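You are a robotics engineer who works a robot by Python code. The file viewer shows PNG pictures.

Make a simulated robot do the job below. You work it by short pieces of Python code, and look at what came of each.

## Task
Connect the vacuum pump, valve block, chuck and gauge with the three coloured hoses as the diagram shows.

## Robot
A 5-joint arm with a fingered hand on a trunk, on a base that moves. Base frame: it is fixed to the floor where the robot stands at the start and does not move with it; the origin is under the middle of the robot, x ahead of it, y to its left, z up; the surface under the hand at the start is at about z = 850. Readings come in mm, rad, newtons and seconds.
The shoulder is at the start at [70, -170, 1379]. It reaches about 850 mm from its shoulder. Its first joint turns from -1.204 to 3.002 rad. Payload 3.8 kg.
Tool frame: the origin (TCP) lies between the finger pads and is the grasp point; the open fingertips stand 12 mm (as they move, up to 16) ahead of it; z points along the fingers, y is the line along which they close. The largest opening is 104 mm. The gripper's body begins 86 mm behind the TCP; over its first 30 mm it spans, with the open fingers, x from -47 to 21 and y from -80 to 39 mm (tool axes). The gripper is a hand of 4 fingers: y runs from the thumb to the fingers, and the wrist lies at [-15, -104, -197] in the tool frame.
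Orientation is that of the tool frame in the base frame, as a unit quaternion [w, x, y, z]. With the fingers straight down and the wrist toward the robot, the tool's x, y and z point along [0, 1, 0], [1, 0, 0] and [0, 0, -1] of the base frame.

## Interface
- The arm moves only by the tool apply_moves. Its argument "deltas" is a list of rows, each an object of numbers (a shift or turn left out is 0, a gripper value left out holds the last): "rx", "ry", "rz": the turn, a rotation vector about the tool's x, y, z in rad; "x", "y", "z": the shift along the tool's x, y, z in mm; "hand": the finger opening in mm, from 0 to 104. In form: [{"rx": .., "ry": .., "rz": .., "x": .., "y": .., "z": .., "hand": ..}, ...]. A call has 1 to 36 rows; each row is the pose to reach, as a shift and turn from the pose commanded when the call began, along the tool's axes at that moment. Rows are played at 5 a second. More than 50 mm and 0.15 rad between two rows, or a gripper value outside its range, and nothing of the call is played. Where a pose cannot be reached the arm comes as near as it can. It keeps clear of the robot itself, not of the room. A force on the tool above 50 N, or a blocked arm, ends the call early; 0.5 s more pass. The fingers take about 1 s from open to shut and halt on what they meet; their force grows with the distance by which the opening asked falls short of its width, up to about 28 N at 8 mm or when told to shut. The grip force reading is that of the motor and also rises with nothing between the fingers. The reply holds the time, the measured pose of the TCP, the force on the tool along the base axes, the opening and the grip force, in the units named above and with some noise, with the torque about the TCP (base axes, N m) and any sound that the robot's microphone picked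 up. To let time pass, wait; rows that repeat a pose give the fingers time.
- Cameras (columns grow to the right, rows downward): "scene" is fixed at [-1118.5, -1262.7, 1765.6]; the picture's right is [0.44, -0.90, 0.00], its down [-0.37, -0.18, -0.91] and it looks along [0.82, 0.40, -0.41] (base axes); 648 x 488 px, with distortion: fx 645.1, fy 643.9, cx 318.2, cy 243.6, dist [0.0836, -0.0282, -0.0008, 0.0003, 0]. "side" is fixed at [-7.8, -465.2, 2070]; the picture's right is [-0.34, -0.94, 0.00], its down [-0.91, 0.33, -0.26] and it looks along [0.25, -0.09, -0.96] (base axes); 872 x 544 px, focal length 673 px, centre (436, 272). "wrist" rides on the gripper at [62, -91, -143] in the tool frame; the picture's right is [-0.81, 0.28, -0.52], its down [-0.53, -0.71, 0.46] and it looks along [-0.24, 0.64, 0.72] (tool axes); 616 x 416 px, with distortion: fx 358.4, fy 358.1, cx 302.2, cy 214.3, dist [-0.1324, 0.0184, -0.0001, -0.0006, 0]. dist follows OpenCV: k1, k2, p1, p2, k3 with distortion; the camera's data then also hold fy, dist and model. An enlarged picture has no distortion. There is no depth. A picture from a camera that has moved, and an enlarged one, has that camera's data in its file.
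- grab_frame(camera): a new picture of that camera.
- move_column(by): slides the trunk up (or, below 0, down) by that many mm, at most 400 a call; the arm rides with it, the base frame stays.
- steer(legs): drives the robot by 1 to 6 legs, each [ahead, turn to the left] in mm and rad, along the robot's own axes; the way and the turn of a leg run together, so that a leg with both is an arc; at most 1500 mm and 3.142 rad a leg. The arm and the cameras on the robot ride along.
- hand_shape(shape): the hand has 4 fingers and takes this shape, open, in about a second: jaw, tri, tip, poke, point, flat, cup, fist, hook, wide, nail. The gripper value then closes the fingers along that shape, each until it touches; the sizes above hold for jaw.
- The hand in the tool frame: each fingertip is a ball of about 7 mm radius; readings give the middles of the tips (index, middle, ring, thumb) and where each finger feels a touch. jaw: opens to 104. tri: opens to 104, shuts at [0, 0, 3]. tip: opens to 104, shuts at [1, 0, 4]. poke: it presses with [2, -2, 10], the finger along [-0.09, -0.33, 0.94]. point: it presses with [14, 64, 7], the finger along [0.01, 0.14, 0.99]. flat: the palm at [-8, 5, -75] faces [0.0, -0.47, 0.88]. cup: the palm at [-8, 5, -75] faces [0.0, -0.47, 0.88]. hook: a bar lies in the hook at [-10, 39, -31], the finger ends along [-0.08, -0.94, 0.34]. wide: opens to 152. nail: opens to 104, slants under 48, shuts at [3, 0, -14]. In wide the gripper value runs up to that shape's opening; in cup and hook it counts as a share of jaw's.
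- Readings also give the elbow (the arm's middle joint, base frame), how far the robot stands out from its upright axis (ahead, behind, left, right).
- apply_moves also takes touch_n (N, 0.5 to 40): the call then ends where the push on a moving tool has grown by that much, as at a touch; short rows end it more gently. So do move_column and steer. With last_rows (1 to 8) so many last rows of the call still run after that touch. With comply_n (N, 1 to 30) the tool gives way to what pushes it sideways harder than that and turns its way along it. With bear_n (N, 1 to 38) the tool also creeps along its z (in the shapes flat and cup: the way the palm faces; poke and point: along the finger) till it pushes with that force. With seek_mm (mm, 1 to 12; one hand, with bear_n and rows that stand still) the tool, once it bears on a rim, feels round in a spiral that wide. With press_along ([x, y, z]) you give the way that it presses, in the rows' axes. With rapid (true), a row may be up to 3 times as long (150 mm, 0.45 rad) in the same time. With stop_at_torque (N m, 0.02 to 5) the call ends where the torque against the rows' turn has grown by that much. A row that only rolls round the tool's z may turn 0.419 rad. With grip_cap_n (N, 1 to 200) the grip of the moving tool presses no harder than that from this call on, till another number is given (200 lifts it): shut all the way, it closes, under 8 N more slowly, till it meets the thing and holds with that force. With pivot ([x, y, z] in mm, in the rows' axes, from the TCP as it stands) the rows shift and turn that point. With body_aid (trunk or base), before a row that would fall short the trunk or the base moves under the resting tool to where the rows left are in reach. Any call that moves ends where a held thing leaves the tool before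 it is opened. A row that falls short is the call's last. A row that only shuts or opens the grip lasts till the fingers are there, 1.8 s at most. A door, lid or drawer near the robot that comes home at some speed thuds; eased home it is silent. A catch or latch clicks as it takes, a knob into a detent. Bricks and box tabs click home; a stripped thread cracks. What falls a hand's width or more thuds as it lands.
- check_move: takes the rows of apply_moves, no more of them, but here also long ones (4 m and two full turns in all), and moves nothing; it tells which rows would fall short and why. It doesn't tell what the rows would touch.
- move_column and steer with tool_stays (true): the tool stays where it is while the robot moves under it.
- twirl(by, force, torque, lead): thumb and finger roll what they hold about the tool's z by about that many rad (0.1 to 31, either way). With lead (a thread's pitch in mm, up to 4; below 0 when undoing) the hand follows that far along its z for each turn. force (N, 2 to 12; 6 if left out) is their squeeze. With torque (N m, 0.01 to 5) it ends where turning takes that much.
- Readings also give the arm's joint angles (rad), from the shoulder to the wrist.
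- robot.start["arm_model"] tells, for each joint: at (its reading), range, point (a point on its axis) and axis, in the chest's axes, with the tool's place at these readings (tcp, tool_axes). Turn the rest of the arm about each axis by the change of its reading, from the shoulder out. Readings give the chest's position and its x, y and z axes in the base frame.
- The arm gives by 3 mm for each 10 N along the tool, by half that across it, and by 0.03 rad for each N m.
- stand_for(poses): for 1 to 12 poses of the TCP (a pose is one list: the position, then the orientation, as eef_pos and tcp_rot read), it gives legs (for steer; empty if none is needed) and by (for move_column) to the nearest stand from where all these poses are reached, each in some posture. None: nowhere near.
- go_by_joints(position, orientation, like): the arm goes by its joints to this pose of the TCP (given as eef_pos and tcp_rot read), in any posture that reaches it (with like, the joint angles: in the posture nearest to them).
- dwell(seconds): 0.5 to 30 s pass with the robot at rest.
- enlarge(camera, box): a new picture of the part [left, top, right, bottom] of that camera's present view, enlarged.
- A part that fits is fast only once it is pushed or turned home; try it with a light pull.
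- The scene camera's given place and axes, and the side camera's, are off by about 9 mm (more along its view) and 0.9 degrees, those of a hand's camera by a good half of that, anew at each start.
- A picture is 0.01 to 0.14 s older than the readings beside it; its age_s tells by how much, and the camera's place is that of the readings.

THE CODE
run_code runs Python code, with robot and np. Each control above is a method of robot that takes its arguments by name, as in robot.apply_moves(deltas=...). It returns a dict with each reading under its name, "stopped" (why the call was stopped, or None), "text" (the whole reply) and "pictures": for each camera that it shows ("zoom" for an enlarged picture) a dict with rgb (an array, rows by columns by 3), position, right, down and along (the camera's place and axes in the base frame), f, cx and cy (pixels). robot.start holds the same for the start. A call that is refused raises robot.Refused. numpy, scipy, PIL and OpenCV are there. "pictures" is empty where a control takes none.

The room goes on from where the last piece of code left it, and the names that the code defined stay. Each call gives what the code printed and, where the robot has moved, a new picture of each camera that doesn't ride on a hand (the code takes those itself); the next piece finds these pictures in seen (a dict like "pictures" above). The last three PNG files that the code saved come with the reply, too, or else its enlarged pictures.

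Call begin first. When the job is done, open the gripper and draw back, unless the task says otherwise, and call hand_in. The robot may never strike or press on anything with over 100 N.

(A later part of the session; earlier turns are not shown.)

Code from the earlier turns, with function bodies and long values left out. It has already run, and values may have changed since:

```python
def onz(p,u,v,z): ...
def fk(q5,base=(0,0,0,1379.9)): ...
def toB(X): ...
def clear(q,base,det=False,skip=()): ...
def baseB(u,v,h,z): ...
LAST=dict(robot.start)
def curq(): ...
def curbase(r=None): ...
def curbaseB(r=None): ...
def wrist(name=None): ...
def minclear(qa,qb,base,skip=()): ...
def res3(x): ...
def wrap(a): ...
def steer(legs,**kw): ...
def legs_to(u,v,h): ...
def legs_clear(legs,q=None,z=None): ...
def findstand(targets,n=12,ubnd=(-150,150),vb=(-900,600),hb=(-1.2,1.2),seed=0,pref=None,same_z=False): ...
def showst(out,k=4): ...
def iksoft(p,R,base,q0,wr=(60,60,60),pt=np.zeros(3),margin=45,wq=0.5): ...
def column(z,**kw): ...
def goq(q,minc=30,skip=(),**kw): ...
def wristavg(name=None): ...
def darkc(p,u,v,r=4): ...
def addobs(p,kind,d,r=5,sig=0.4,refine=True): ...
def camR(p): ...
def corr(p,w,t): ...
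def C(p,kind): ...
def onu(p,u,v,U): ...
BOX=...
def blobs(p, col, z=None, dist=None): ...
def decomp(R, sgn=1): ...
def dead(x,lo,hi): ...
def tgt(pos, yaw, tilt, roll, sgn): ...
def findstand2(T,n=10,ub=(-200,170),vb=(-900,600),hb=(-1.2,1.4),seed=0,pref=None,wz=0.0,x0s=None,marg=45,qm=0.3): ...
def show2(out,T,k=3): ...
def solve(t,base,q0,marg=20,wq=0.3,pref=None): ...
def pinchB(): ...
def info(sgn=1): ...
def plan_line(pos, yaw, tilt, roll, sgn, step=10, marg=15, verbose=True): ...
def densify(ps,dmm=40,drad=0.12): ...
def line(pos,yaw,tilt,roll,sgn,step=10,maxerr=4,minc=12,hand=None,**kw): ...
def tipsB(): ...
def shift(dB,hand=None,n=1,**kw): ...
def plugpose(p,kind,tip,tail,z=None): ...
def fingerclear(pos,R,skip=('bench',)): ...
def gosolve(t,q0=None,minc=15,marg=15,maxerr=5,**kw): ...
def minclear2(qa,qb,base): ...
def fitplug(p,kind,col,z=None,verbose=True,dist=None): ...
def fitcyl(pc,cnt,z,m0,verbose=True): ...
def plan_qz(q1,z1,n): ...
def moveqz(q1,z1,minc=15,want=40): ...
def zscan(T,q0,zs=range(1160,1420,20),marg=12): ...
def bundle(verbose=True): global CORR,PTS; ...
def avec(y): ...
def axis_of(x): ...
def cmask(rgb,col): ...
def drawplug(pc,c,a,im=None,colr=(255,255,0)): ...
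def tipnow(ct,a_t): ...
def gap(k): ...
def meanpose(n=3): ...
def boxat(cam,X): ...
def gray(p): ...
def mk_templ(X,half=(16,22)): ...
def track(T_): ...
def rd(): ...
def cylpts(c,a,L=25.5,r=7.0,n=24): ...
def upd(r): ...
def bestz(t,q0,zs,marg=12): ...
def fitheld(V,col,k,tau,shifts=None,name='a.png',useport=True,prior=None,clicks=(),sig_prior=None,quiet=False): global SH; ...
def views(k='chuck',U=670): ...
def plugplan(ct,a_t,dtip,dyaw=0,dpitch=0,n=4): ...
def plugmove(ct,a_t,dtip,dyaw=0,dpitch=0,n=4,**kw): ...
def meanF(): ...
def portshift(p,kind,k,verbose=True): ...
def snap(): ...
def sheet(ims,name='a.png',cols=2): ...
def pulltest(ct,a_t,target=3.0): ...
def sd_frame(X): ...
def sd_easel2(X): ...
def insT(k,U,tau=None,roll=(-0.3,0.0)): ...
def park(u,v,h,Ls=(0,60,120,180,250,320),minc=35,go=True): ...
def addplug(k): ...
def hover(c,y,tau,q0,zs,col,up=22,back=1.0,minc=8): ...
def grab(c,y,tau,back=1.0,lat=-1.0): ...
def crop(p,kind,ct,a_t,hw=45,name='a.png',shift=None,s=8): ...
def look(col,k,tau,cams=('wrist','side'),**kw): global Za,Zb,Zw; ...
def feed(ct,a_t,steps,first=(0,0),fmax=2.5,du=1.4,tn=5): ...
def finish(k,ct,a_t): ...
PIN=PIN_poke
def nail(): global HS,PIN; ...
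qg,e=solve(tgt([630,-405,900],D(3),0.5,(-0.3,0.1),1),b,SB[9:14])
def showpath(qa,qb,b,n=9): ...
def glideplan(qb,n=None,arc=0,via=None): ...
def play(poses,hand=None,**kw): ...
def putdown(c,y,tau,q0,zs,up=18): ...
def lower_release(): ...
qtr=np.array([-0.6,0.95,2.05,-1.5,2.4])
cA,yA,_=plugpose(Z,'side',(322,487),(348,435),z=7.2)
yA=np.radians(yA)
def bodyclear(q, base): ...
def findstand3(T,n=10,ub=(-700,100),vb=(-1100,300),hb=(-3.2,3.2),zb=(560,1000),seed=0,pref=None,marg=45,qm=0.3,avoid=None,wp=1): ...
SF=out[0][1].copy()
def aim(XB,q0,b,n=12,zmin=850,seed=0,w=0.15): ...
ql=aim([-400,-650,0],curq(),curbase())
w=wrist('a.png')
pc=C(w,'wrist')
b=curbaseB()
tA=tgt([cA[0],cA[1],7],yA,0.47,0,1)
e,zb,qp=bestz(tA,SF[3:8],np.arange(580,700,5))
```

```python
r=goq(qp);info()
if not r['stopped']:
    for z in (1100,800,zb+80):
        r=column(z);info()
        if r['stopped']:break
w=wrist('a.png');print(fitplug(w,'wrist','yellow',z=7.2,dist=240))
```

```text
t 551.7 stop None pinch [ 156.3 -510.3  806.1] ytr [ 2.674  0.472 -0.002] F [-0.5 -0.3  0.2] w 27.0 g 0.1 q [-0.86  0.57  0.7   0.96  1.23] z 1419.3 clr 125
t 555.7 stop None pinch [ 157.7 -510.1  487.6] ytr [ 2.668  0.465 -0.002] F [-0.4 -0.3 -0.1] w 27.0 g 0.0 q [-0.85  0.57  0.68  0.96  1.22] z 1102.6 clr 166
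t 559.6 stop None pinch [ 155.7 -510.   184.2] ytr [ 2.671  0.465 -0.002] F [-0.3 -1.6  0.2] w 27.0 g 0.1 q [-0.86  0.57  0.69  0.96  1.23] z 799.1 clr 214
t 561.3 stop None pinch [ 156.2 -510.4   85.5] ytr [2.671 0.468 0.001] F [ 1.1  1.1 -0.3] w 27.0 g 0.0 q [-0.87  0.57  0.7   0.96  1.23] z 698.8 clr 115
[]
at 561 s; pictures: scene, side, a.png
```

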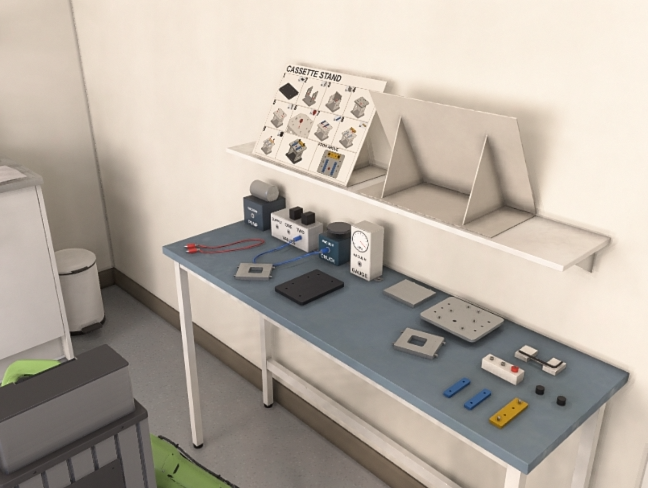

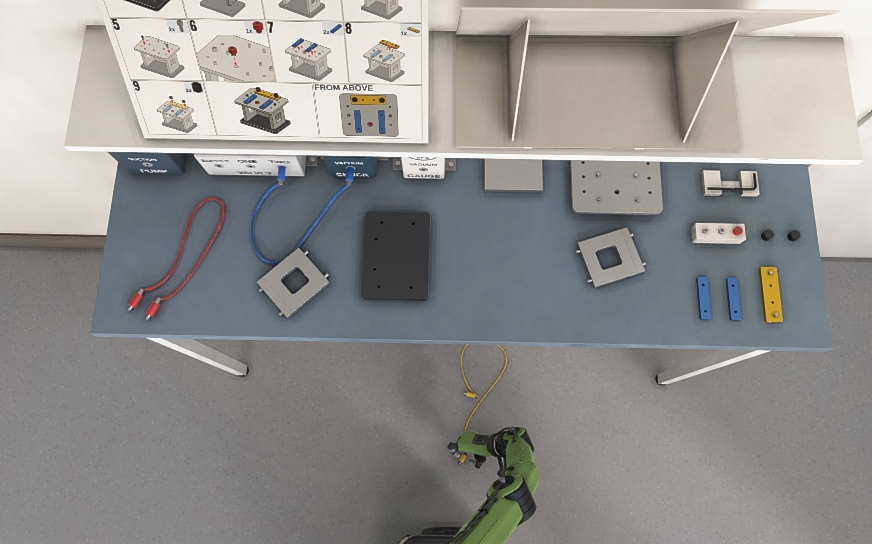

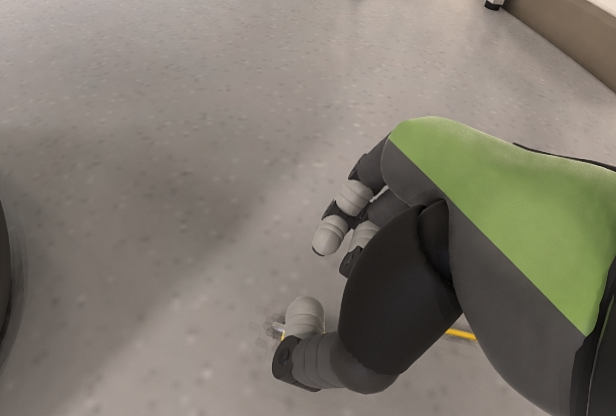

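```python
column(curbase()[3]-(pinchB()[2]-30),touch_n=4);info()
w=wrist('a.png'); fA=fitplug(w,'wrist','yellow',z=7.2,dist=190); print(fA)
```

```text
t 565.2 stop None pinch [ 156.3 -511.2   30.4] ytr [ 2.668  0.467 -0.001] F [-0.1  0.4  0.6] w 27.0 g 0.0 q [-0.86  0.57  0.69  0.96  1.22] z 644.9 clr 59
plug [ 160.  -508.3    7.2] yaw -29.8 rms 0.72 grow 0.50 [0, 0]
[(array([ 160.026, -508.337,    7.2  ]), -0.5199164981077418)]
at 565 s; pictures: scene, side, a.png
```

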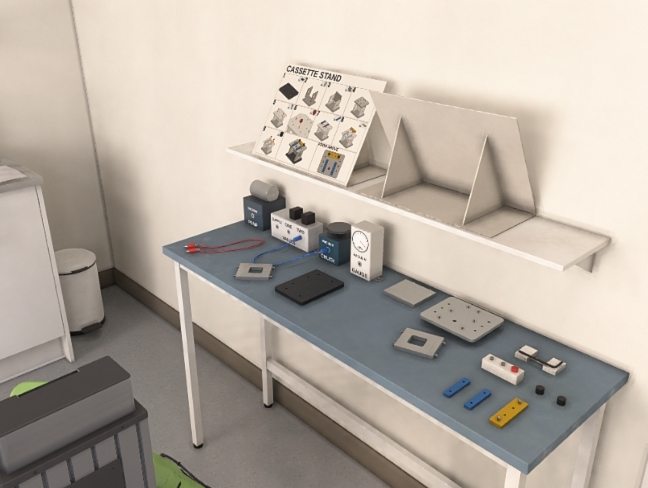

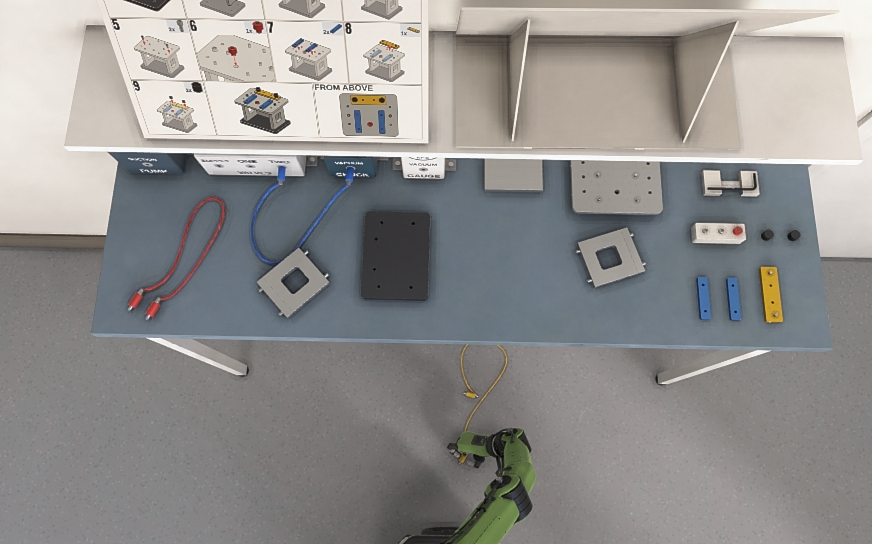

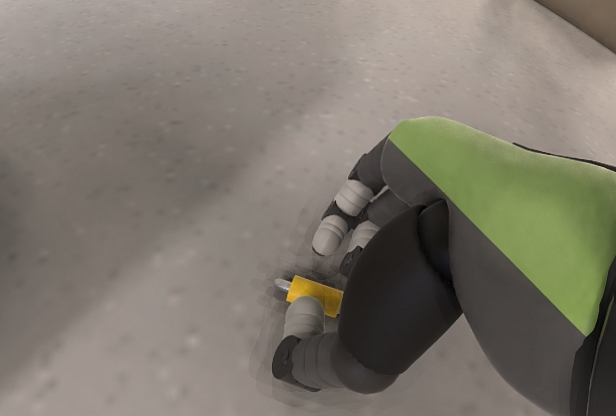

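```python
def grab(c,y,tau,back=1.0,lat=-1.0,z0=850.5,go=True):
    o=z0-850.5
    cp=np.array([c[0],c[1],0])-back*avec(y)+lat*avec(y+np.pi/2);d=cp-pinchB();d[2]=0
    if np.linalg.norm(d)>1.6: line([cp[0],cp[1],pinchB()[2]],y,(tau-0.03,tau+0.03),(-0.012,0.012),1,step=3,minc=8)
    column(curbase()[3]-(pinchB()[2]-867-o),touch_n=3);info()
    r=column(curbase()[3]-(pinchB()[2]-855-o),touch_n=3);info();print(LAST['touch'],tipsB().round(1))
    if pinchB()[2]>859.3+o or (LAST['touch'] and LAST['touch'][0] is None and LAST['touch'][3] is None):
        column(curbase()[3]-2.5,touch_n=3.5);info();print(LAST['touch'],tipsB().round(1))
    s0=snap()
    if pinchB()[2]>860.5+o: sheet([s0]);raise Exception('too high')
    if not go: sheet([s0]);return
    shut(s0)
def shut(s0=None):
    s0=s0 or snap()
    upd(robot.apply_moves(deltas=[{'hand':0}],grip_cap_n=10));upd(robot.dwell(seconds=1));info();print(LAST['fingertips'],LAST['touch'])
    column(curbase()[3]+6);s1=snap()
    for cap in (16,24):
        upd(robot.apply_moves(deltas=[{'hand':0}]*4,grip_cap_n=cap));upd(robot.dwell(seconds=0.7))
    info();print(LAST['fingertips'],LAST['touch']);sheet([s0,s1,snap()])
grab([159.7,-508.3],np.radians(151),0.47,back=2,lat=-0.5,z0=0.0,go=False)
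```

```text
plan n 2 err 0.0 clr 59 dq 0.02 end ytr [2.635 0.48  0.012] q [-0.84  0.57  0.66  0.96  1.27]
t 566.1 stop None pinch [ 162.4 -506.2   29.8] ytr [2.645 0.485 0.015] F [-0.3 -0.1 -0.2] w 27.0 g 0.1 q [-0.86  0.58  0.69  0.96  1.27] z 641.7 clr 58
t 567.4 stop None pinch [ 161.7 -507.7   17.2] ytr [2.64  0.478 0.011] F [-0.5  1.2  0.8] w 27.0 g 0.1 q [-0.85  0.58  0.67  0.96  1.26] z 631.6 clr 46
COL STOPPED the force on the tool changed by as much as was asked; the commanded pose is now the measured one
t 568.8 stop the force on the tool changed by as much as was asked; the commanded pose is now the measured one pinch [ 162.6 -508.5    8. ] ytr [2.642 0.48  0.012] F [ 0.1 -1.6  2.1] w 26.2 g 0.0 q [-0.85  0.58  0.67  0.96  1.26] z 621.2 clr 36
[[-3.3, 23.0, -8.0], None, None, [-2.1, -23.2, -6.8]] [[ 172.6 -490.9    7.4]
 [ 153.7 -528.2    8.4]]
at 569 s; pictures: scene, side, a.png
```

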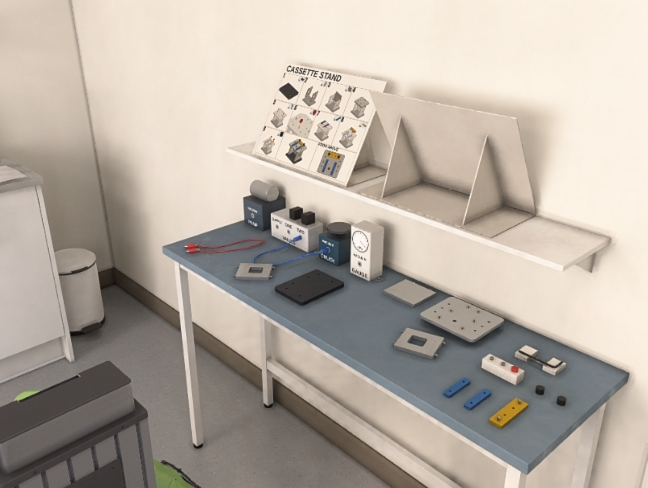

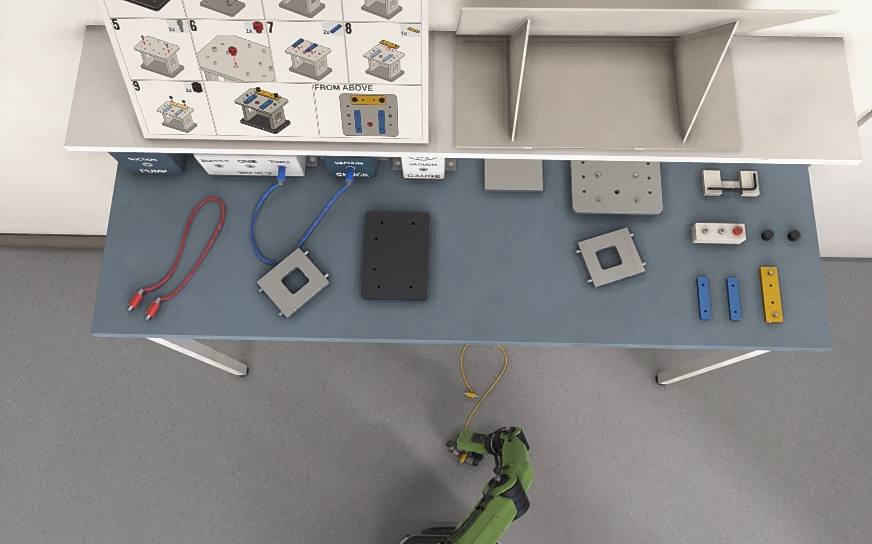

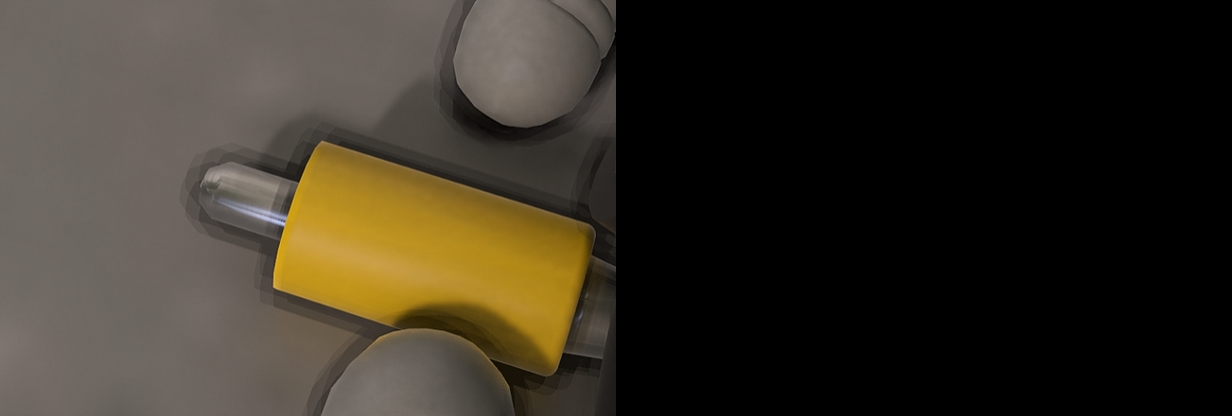

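```python
shut()
```

```text
t 570.5 stop None pinch [ 161.9 -507.1    6.9] ytr [2.645 0.482 0.012] F [-0.2 -0.2  1.8] w 8.8 g 4.7 q [-0.85  0.58  0.68  0.96  1.26] z 621.3 clr 36
[[2.7, 10.8, -14.1], [-7.7, -3.8, -52.8], [-24.7, -6.9, -60.7], [2.5, -13.6, -14.1]] [[3.5, 6.8, -13.3], None, None, [2.1, -7.9, -14.0]]
t 574.3 stop None pinch [ 161.3 -507.    13.8] ytr [2.645 0.485 0.015] F [ 0.5 -0.5 -0.2] w 6.9 g 10.8 q [-0.86  0.58  0.68  0.96  1.27] z 627.0 clr 43
[[3.5, 10.2, -12.9], [-7.9, -3.3, -58.7], [-24.5, -5.0, -65.1], [1.9, -13.6, -14.9]] [[3.2, 6.8, -13.4], None, None, [2.4, -7.9, -14.0]]
at 574 s; pictures: scene, side, a.png
```

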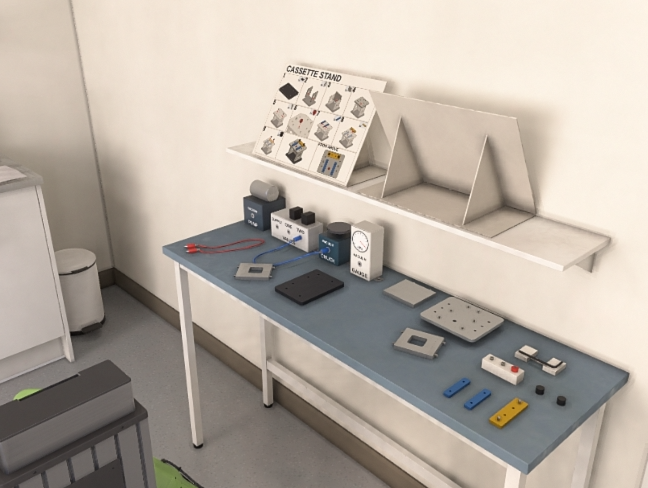

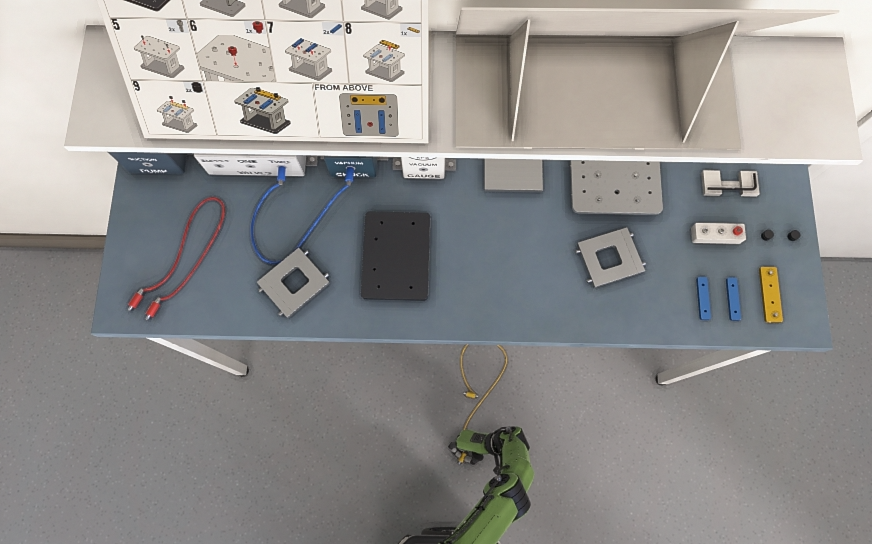

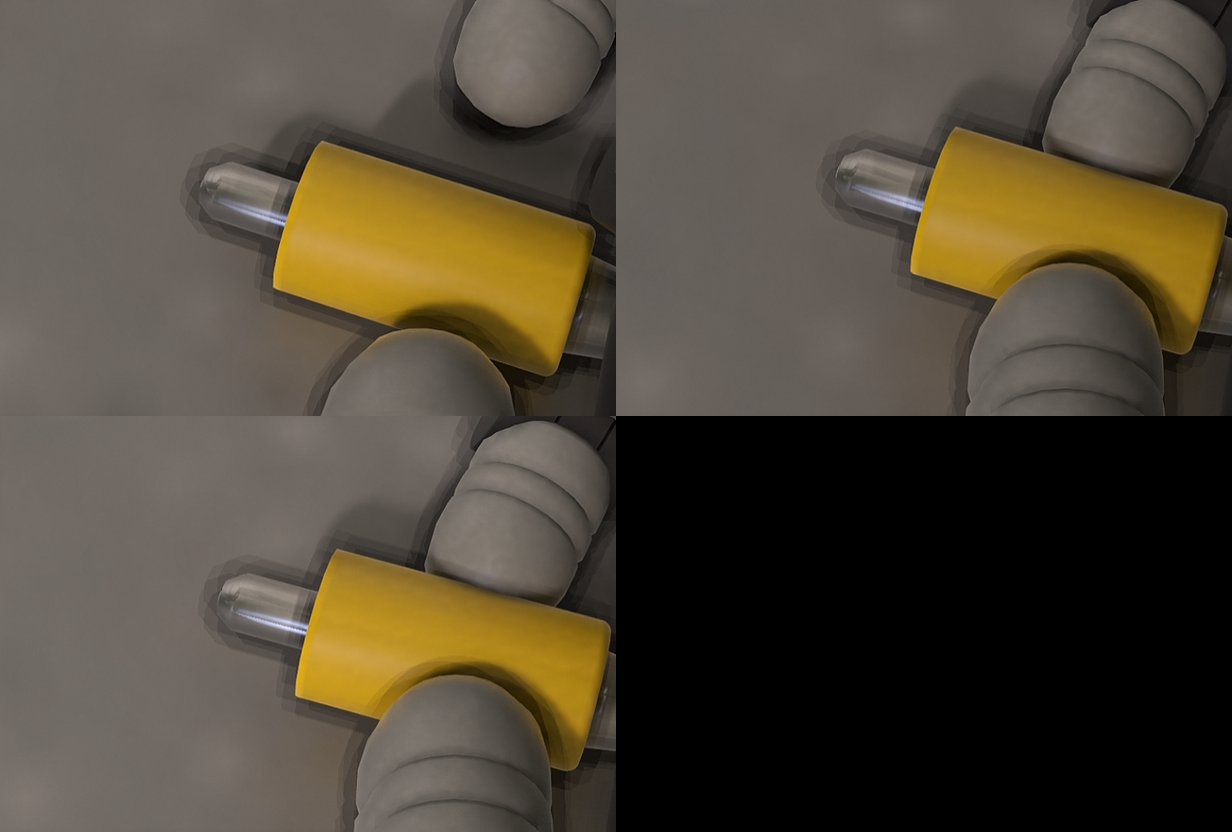

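```python
ims=[]
for z in (750,950,1150,1350):
    r=column(z);info();ims.append(snap())
    if r['stopped']:break
sheet(ims)
```

```text
t 576.2 stop None pinch [ 161.7 -506.7  136.4] ytr [2.643 0.485 0.016] F [-0.7  0.2  0. ] w 6.9 g 10.5 q [-0.85  0.58  0.69  0.95  1.27] z 749.8 clr 165
t 579.4 stop None pinch [ 162.8 -507.7  337.4] ytr [2.643 0.485 0.016] F [ 0.6 -0.1  0.1] w 6.9 g 10.5 q [-0.85  0.58  0.68  0.96  1.27] z 948.7 clr 224
t 582.6 stop None pinch [ 162.  -508.6  538.9] ytr [2.641 0.482 0.013] F [ 0.3  0.  -0.8] w 6.9 g 10.1 q [-0.85  0.58  0.68  0.96  1.27] z 1151.7 clr 138
t 585.8 stop None pinch [ 161.8 -506.8  736.1] ytr [2.646 0.483 0.014] F [0.2 0.7 0.4] w 6.8 g 11.0 q [-0.86  0.58  0.68  0.96  1.27] z 1348.9 clr 119
at 586 s; pictures: scene, side, a.png
```

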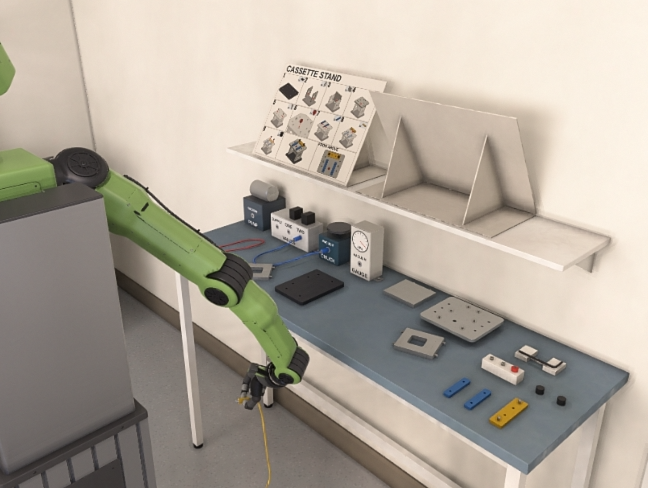

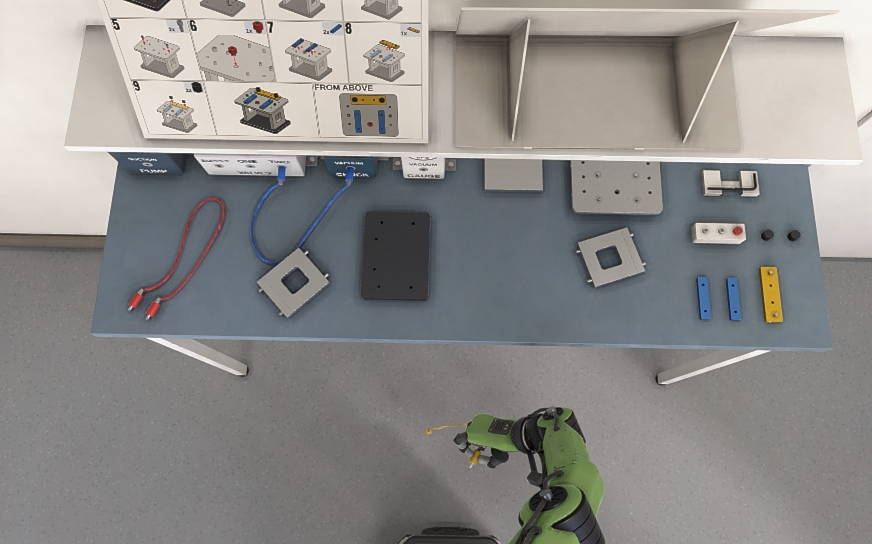

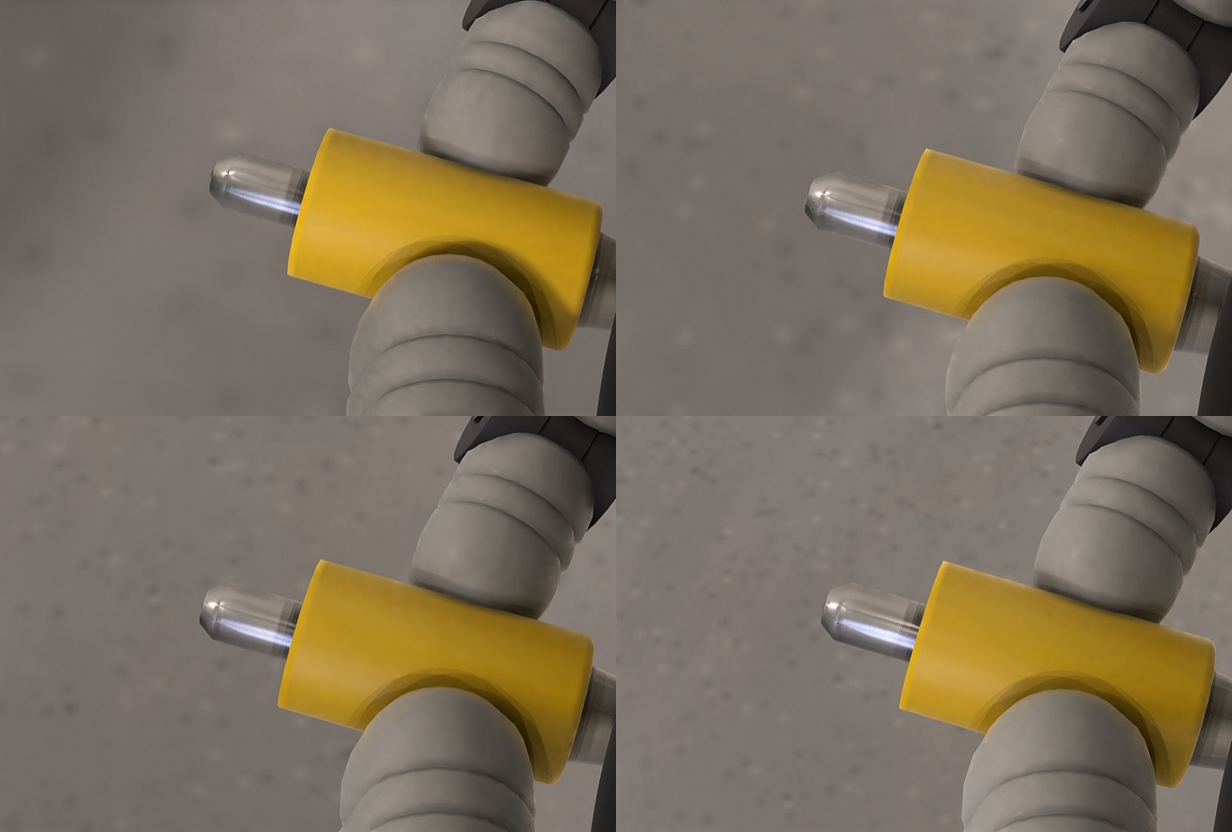

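```python
column(1440);info()
b=curbase();qa=curq()
for t in np.linspace(0,1,9):
    q=qa+(qtr-qa)*t;p,R,J=fk(q,b);a=toB(R@np.array([np.cos(.47),0,np.sin(.47)]))
    print(toB(p+R@PIN).round(0),'axis',a.round(2),'y',toB(R[:,1]).round(2),'clr',round(clear(q,b).min()),round(bodyclear(q,b).min()))
print(qg,curbaseB())
ct,a_t,dd=look('yellow','gauge',0.47,cams=('wrist',),useport=False)
```

```text
t 591.1 stop None pinch [ 162.5 -507.5  827.7] ytr [2.642 0.482 0.012] F [ 0.1 -0.5 -0.6] w 6.8 g 10.5 q [-0.85  0.58  0.68  0.96  1.26] z 1442.9 clr 123
[ 162. -506.  829.] axis [-0.88  0.48  0.01] y [ 0.48  0.88 -0.01] clr 123 555
[ 181. -446.  810.] axis [-0.81  0.58 -0.03] y [ 0.58  0.81 -0.08] clr 101 542
[ 197. -386.  805.] axis [-0.73  0.68 -0.07] y [ 0.69  0.72 -0.13] clr 87 542
[ 207. -330.  812.] axis [-0.62  0.78 -0.12] y [ 0.79  0.6  -0.15] clr 81 555
[ 213. -280.  831.] axis [-0.49  0.86 -0.16] y [ 0.87  0.47 -0.14] clr 86 579
[ 215. -238.  862.] axis [-0.34  0.92 -0.18] y [ 0.94  0.32 -0.11] clr 93 613
[ 214. -207.  902.] axis [-0.17  0.97 -0.19] y [ 0.98  0.16 -0.06] clr 113 653
[ 208. -187.  951.] axis [ 0.    0.99 -0.17] y [ 1.   -0.    0.01] clr 150 699
[ 201. -180. 1006.] axis [ 0.18  0.98 -0.12] y [ 0.98 -0.17  0.07] clr 197 749
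[-0.149  0.832  1.621 -1.305  2.192] [-286.103 -476.906    1.579 1442.9  ]
centre tool [  4.84  -0.86 -11.88] axis tool [ 0.942 -0.068  0.329] tau 0.336 | yaw 155.2 pitch 8.4 deg tip-port [-541.73 -101.3   -65.74]
at 592 s; pictures: scene, side, a.png
```

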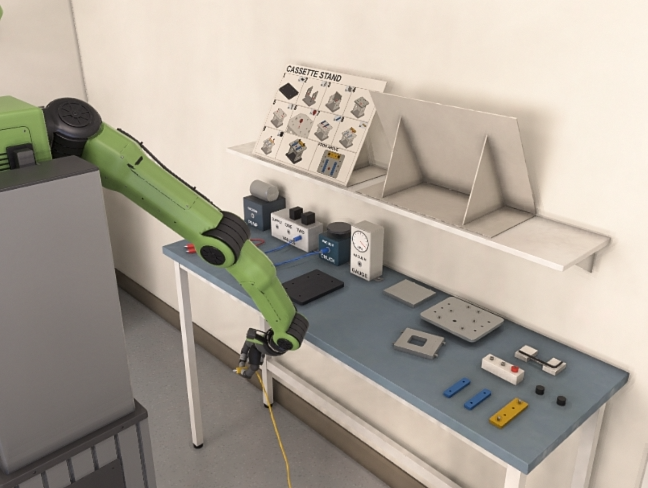

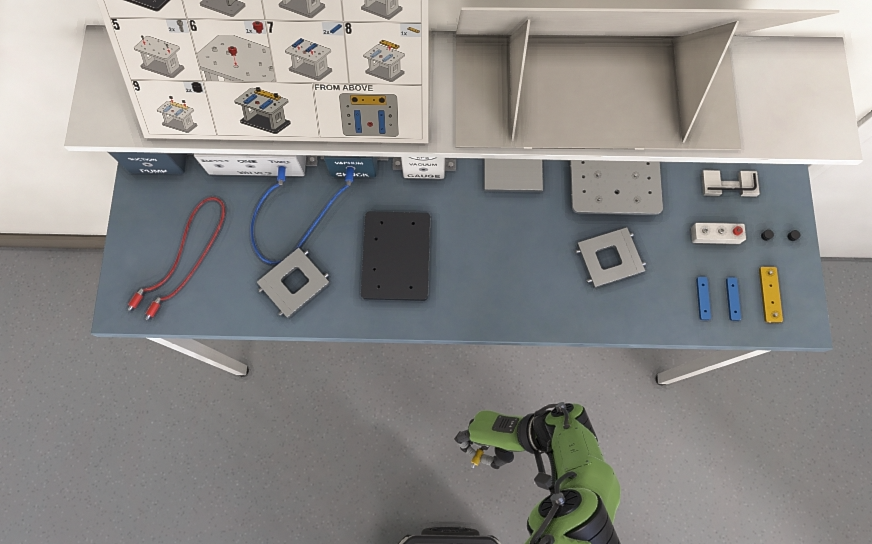

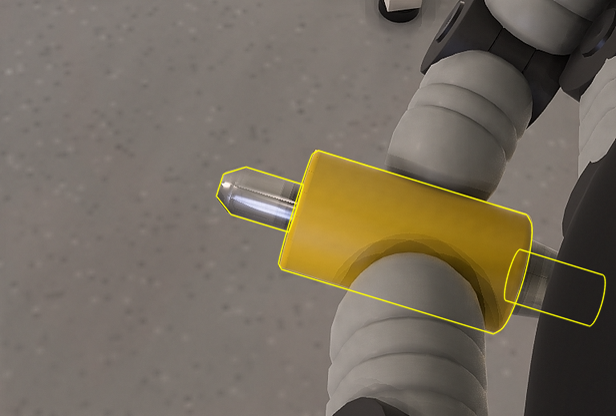

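```python
r=goq(qtr);info()
park(62,6,0.31,go=False)
print(legs_clear(legs_to(-100,-46,0.31)))
s0=snap();sheet([s0])
```

```text
t 600.0 stop None pinch [ 198.9 -179.  1005.3] ytr [ 1.399  0.348 -0.072] F [-0.2  0.6  0.3] w 6.8 g 10.9 q [-0.6   0.95  2.06 -1.51  2.4 ] z 1442.9 clr 242
park [[0.0, 2.51], [-595.52, 0.0], [0.0, 2.51]] clr 76
(np.float64(119.25700685061642), array([-100.  ,  -46.  ,    0.31, 1442.9 ]))
at 604 s; pictures: scene, side, a.png
```

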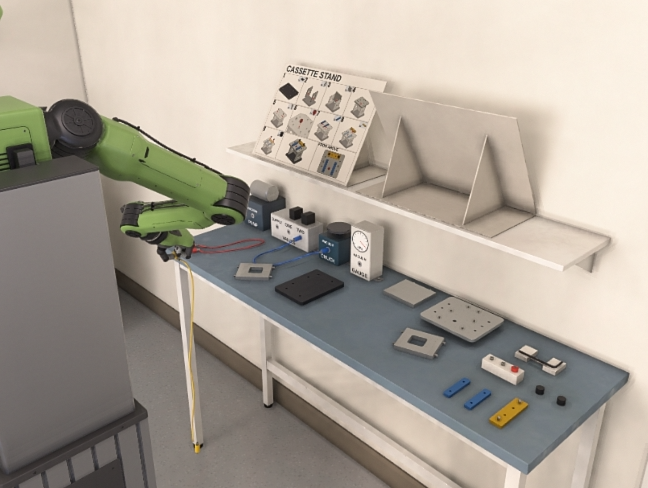

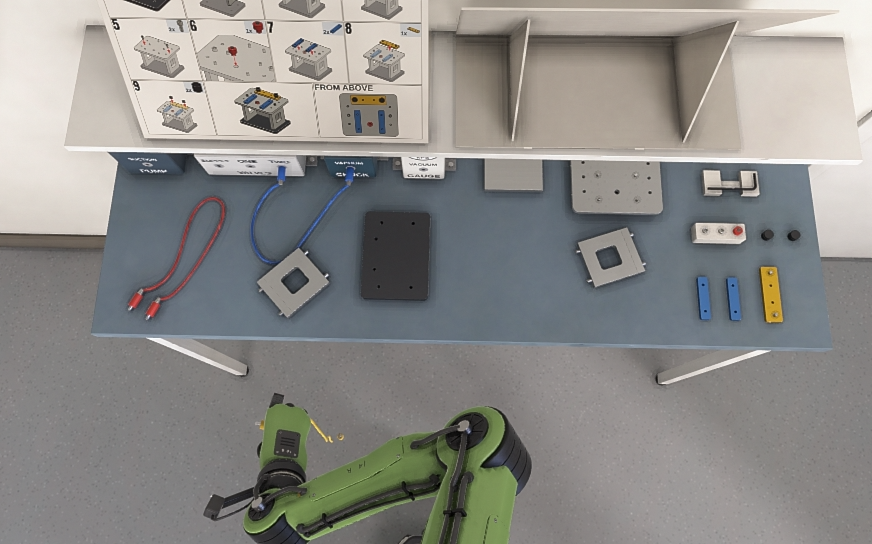

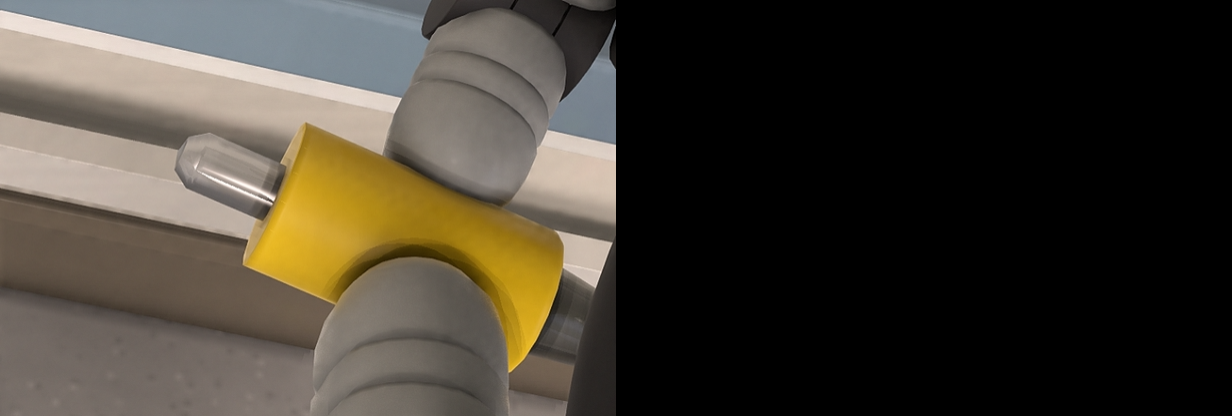

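```python
b=curbaseB()
# intersection of present heading line with the final approach line
A_=np.array([[np.cos(b[2]),np.cos(0.31)],[np.sin(b[2]),np.sin(0.31)]]);L=np.linalg.solve(A_,np.array([62,6])-b[:2]);print(L)
lg=[[L[0],0],[0,0.31-b[2]]];print(legs_clear(lg+[[L[1],0]]))
r=steer(lg);print(curbaseB());info()
if not r['stopped']:
    b=curbaseB();d=np.array([62,6])-b[:2];a=np.arctan2(d[1],d[0]);print(a,np.linalg.norm(d))
    lg=[[0,wrap(a-b[2])],[np.linalg.norm(d),0],[0,wrap(0.31-a)]];lg=[l for l in lg if abs(l[0])>1 or abs(l[1])>0.01];print(legs_clear(lg))
    steer(lg);print(curbaseB());info()
sheet([snap()])
```

```text
[370.295 369.047]
(np.float64(75.77755947251177), array([  62.  ,    6.  ,    0.31, 1442.9 ]))
[-289.767 -111.007    0.309 1442.7  ]
t 612.6 stop None pinch [ 137.5 -485.1 1005.7] ytr [ 0.129  0.349 -0.072] F [-0.2 -0.2 -0.2] w 6.9 g 10.6 q [-0.59  0.94  2.06 -1.51  2.4 ] z 1442.7 clr 310
0.321113890554776 370.7165196242464
(np.float64(72.43306930994214), array([  62.  ,    6.  ,    0.31, 1442.7 ]))
[  68.547    7.153    0.308 1443.   ]
t 616.0 stop None pinch [ 495.9 -366.7 1005.3] ytr [ 0.129  0.347 -0.072] F [-0.2 -0.4  0.2] w 6.9 g 11.0 q [-0.59  0.94  2.06 -1.51  2.4 ] z 1443.0 clr 69
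at 616 s; pictures: scene, side, a.png
```

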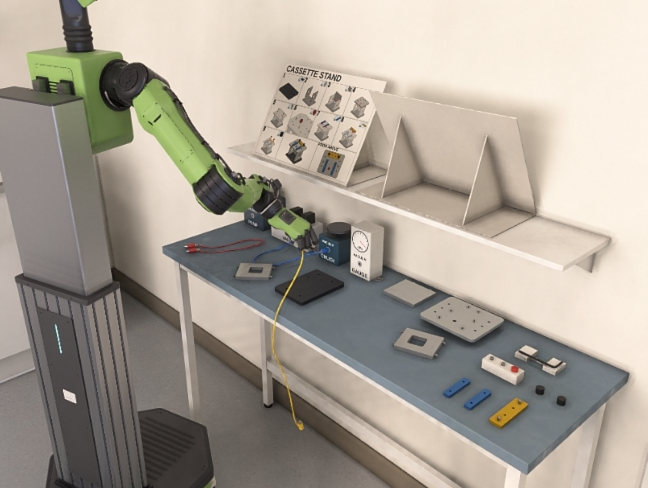

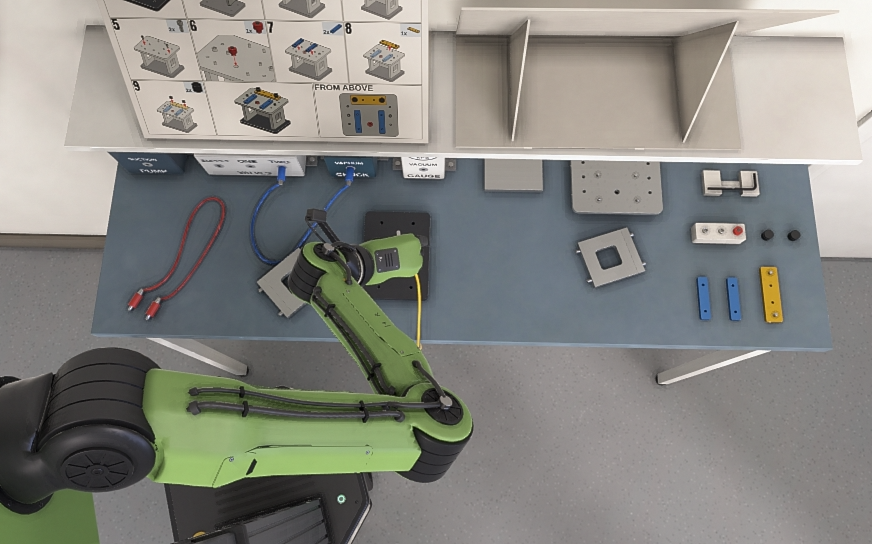

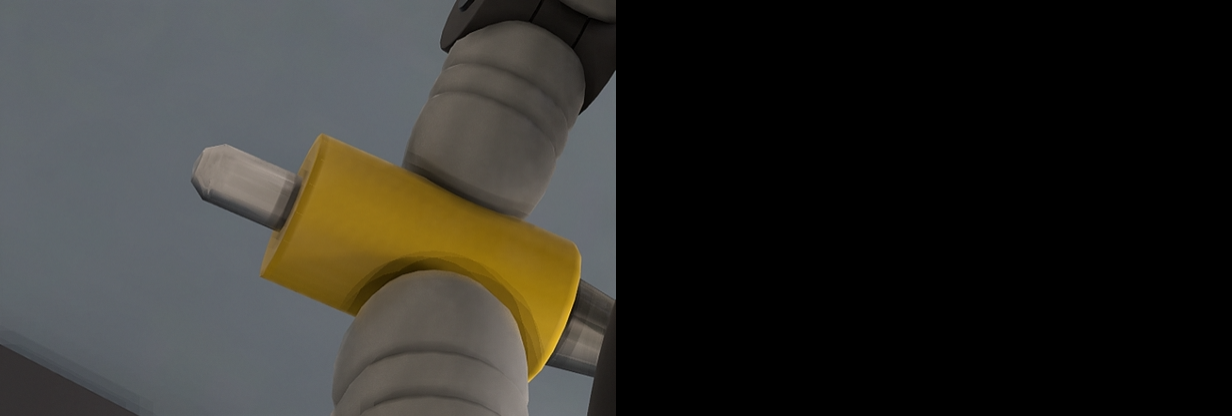

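```python
ct,a_t,dd=look('yellow','gauge',0.1,cams=('wrist',),useport=False)
for pos in ([625,-460,858],[636,-400,858]):
    e,zb,qp=bestz(tgt(pos,(-0.1,0.3),0.5,0,1),qg,np.arange(1240,1360,5));print(e,zb,qp,clear(qp,baseB(*curbaseB()[:3],zb)).round(0),np.round(decomp(fk(qp,baseB(*curbaseB()[:3],zb))[1]),2))
e,zb,qp=bestz(insT('gauge',655,0.47,(-0.05,0.0)),qg,np.arange(1260,1380,5));print(e,zb,qp)
```

```text
centre tool [  5.61  -0.82 -12.33] axis tool [ 0.987 -0.052  0.154] tau 0.155 | yaw 11.3 pitch 10.7 deg tip-port [-161.6    35.42  112.97]
0.00013409672408215556 1340 [-0.101  0.798  1.345 -1.16   2.268] [328. 312. 290. 250. 199. 173. 151. 129. 107.  95.  -2.   1.  19.  -2.  -0.  12.   7.  11.  32.  25.  62.  34.  67.] [-0.1  0.5 -0. ]
2.39800181134342e-05 1305 [-0.124  0.795  1.571 -1.279  2.193] [329. 309. 268. 218. 169. 147. 133. 116. 108.  97.  -2.   1.  19.  -2.  -0.  13.   3.  -1.  21.  25.  62.  46.  73.] [ 0.03  0.5  -0.  ]
0.00011610029613251527 1330 [-0.019  0.769  1.528 -1.353  2.117]
at 621 s; pictures: scene, side, a.png
```

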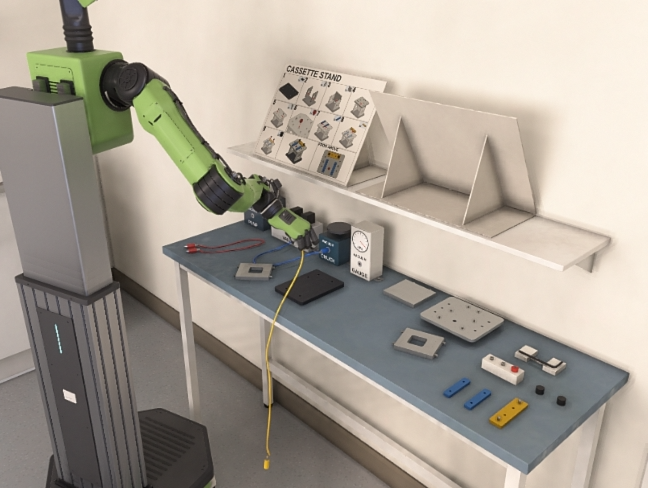

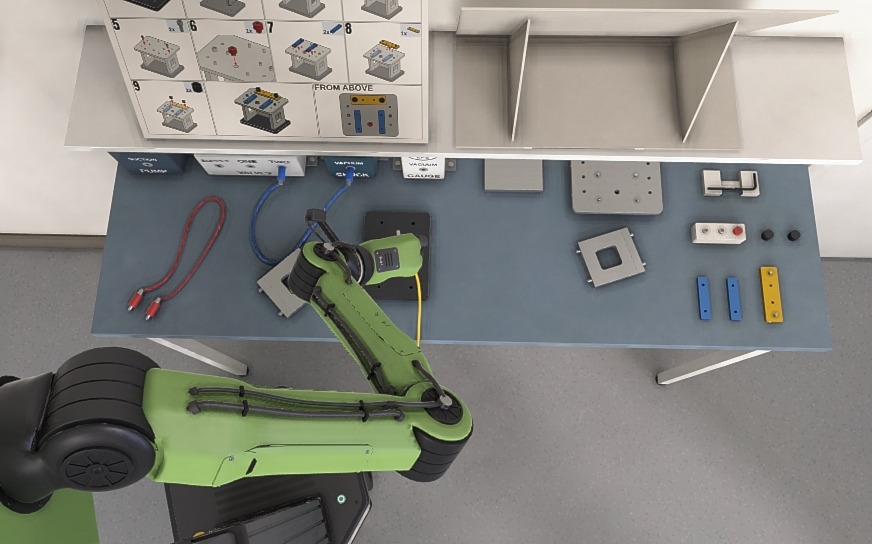

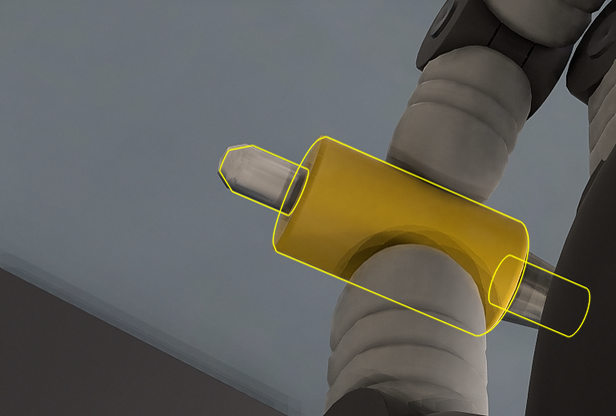

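```python
e,zb,qp=bestz(tgt([622,-462,858],(-0.05,0.2),0.5,0,1),qg,np.arange(1300,1345,5));print(e,zb,qp)
column(1400);info()
moveqz(qp,zb+30,minc=20,want=25);info();s0=snap()
r=column(curbase()[3]-(pinchB()[2]-868),touch_n=3);info();s1=snap()
sheet([s0,s1])
```

```text
1.922027757444519 1340 [-0.137  0.813  1.359 -1.117  2.263]
t 625.4 stop None pinch [ 494.5 -367.1  964.5] ytr [ 0.131  0.347 -0.071] F [-0.8 -0.7  0.2] w 6.9 g 10.8 q [-0.59  0.94  2.05 -1.51  2.39] z 1401.7 clr 79
moveqz steps 2 clr 24
t 632.0 stop None pinch [ 625.5 -463.2  887.6] ytr [-0.051  0.508 -0.009] F [ 0.1  0.1 -0.7] w 6.4 g 10.7 q [-0.13  0.82  1.36 -1.12  2.26] z 1367.8 clr 41
t 634.1 stop None pinch [ 624.2 -464.   866.5] ytr [-0.049  0.506 -0.008] F [ 0.2  0.7 -0.6] w 6.5 g 10.6 q [-0.13  0.81  1.35 -1.11  2.26] z 1349.8 clr 34
at 635 s; pictures: scene, side, a.png
```

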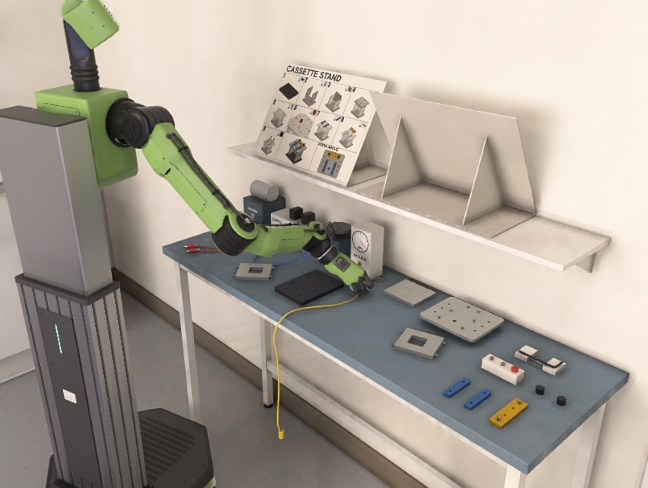

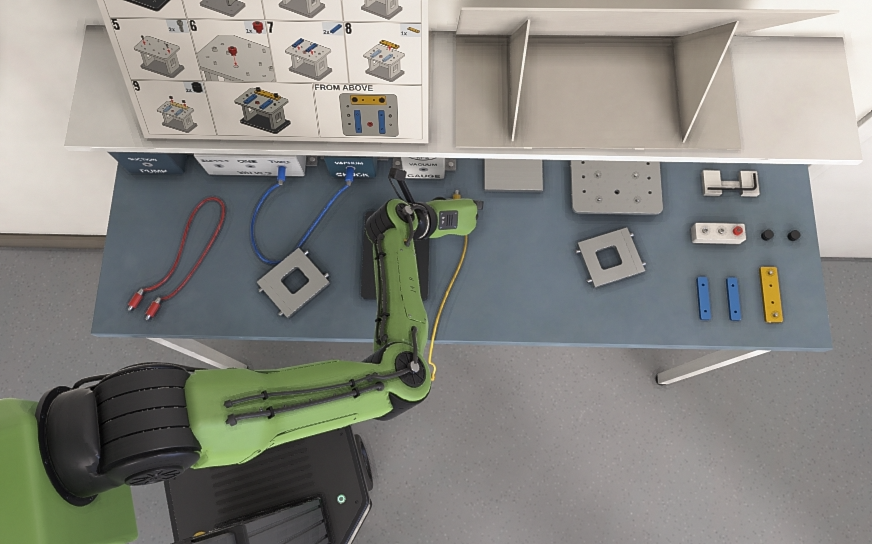

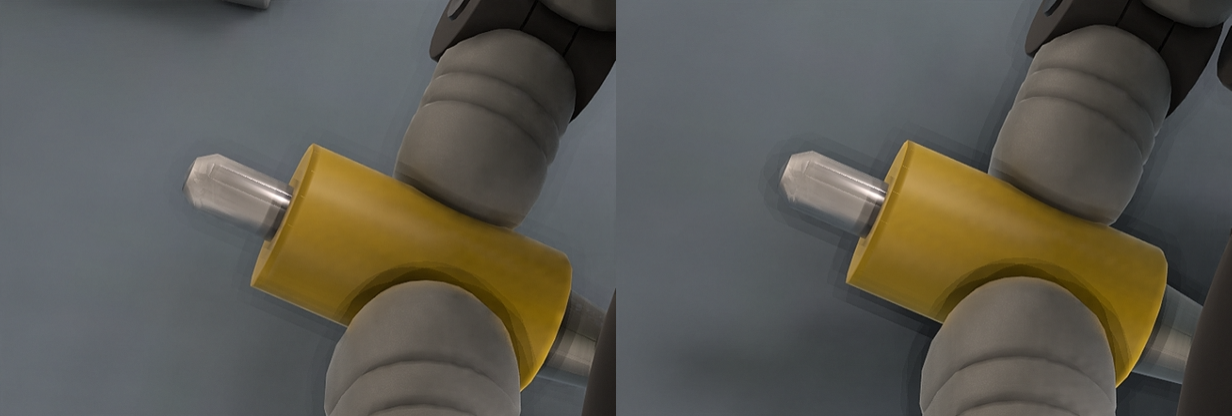

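```python
ims=[]
r=column(curbase()[3]-(pinchB()[2]-860),touch_n=3.5);info();ims.append(snap());print(LAST['touch'])
r=column(curbase()[3]-(pinchB()[2]-857),touch_n=3);info();print(LAST['touch'],meanF());ims.append(snap())
sheet(ims,'b.png')
ct,a_t,dd=look('yellow','gauge',0.45,cams=('wrist',),useport=False)
```

```text
t 639.1 stop None pinch [ 624.7 -463.5  862.4] ytr [-0.052  0.509 -0.011] F [0.9 0.  2.4] w 6.5 g 19.2 q [-0.13  0.82  1.36 -1.11  2.26] z 1342.4 clr 28
[[3.9, 6.4, -11.2], None, None, [2.9, -8.1, -11.4]]
COL STOPPED the force on the tool changed by as much as was asked; the commanded pose is now the measured one
t 640.5 stop the force on the tool changed by as much as was asked; the commanded pose is now the measured one pinch [ 624.  -461.5  859.8] ytr [-0.049  0.507 -0.01 ] F [-0.2 -0.5  3.3] w 6.0 g 23.9 q [-0.13  0.82  1.36 -1.12  2.26] z 1340.4 clr 27
[[3.4, 6.0, -11.5], None, None, [4.7, -7.3, -12.3]] [-0.051 -0.395  3.71 ]
centre tool [  7.3   -1.55 -10.93] axis tool [ 0.955 -0.046  0.294] tau 0.299 | yaw -0.0 pitch 11.9 deg tip-port [-30.19 -63.54 -32.13]
at 643 s; pictures: scene, side, b.png, a.png
```

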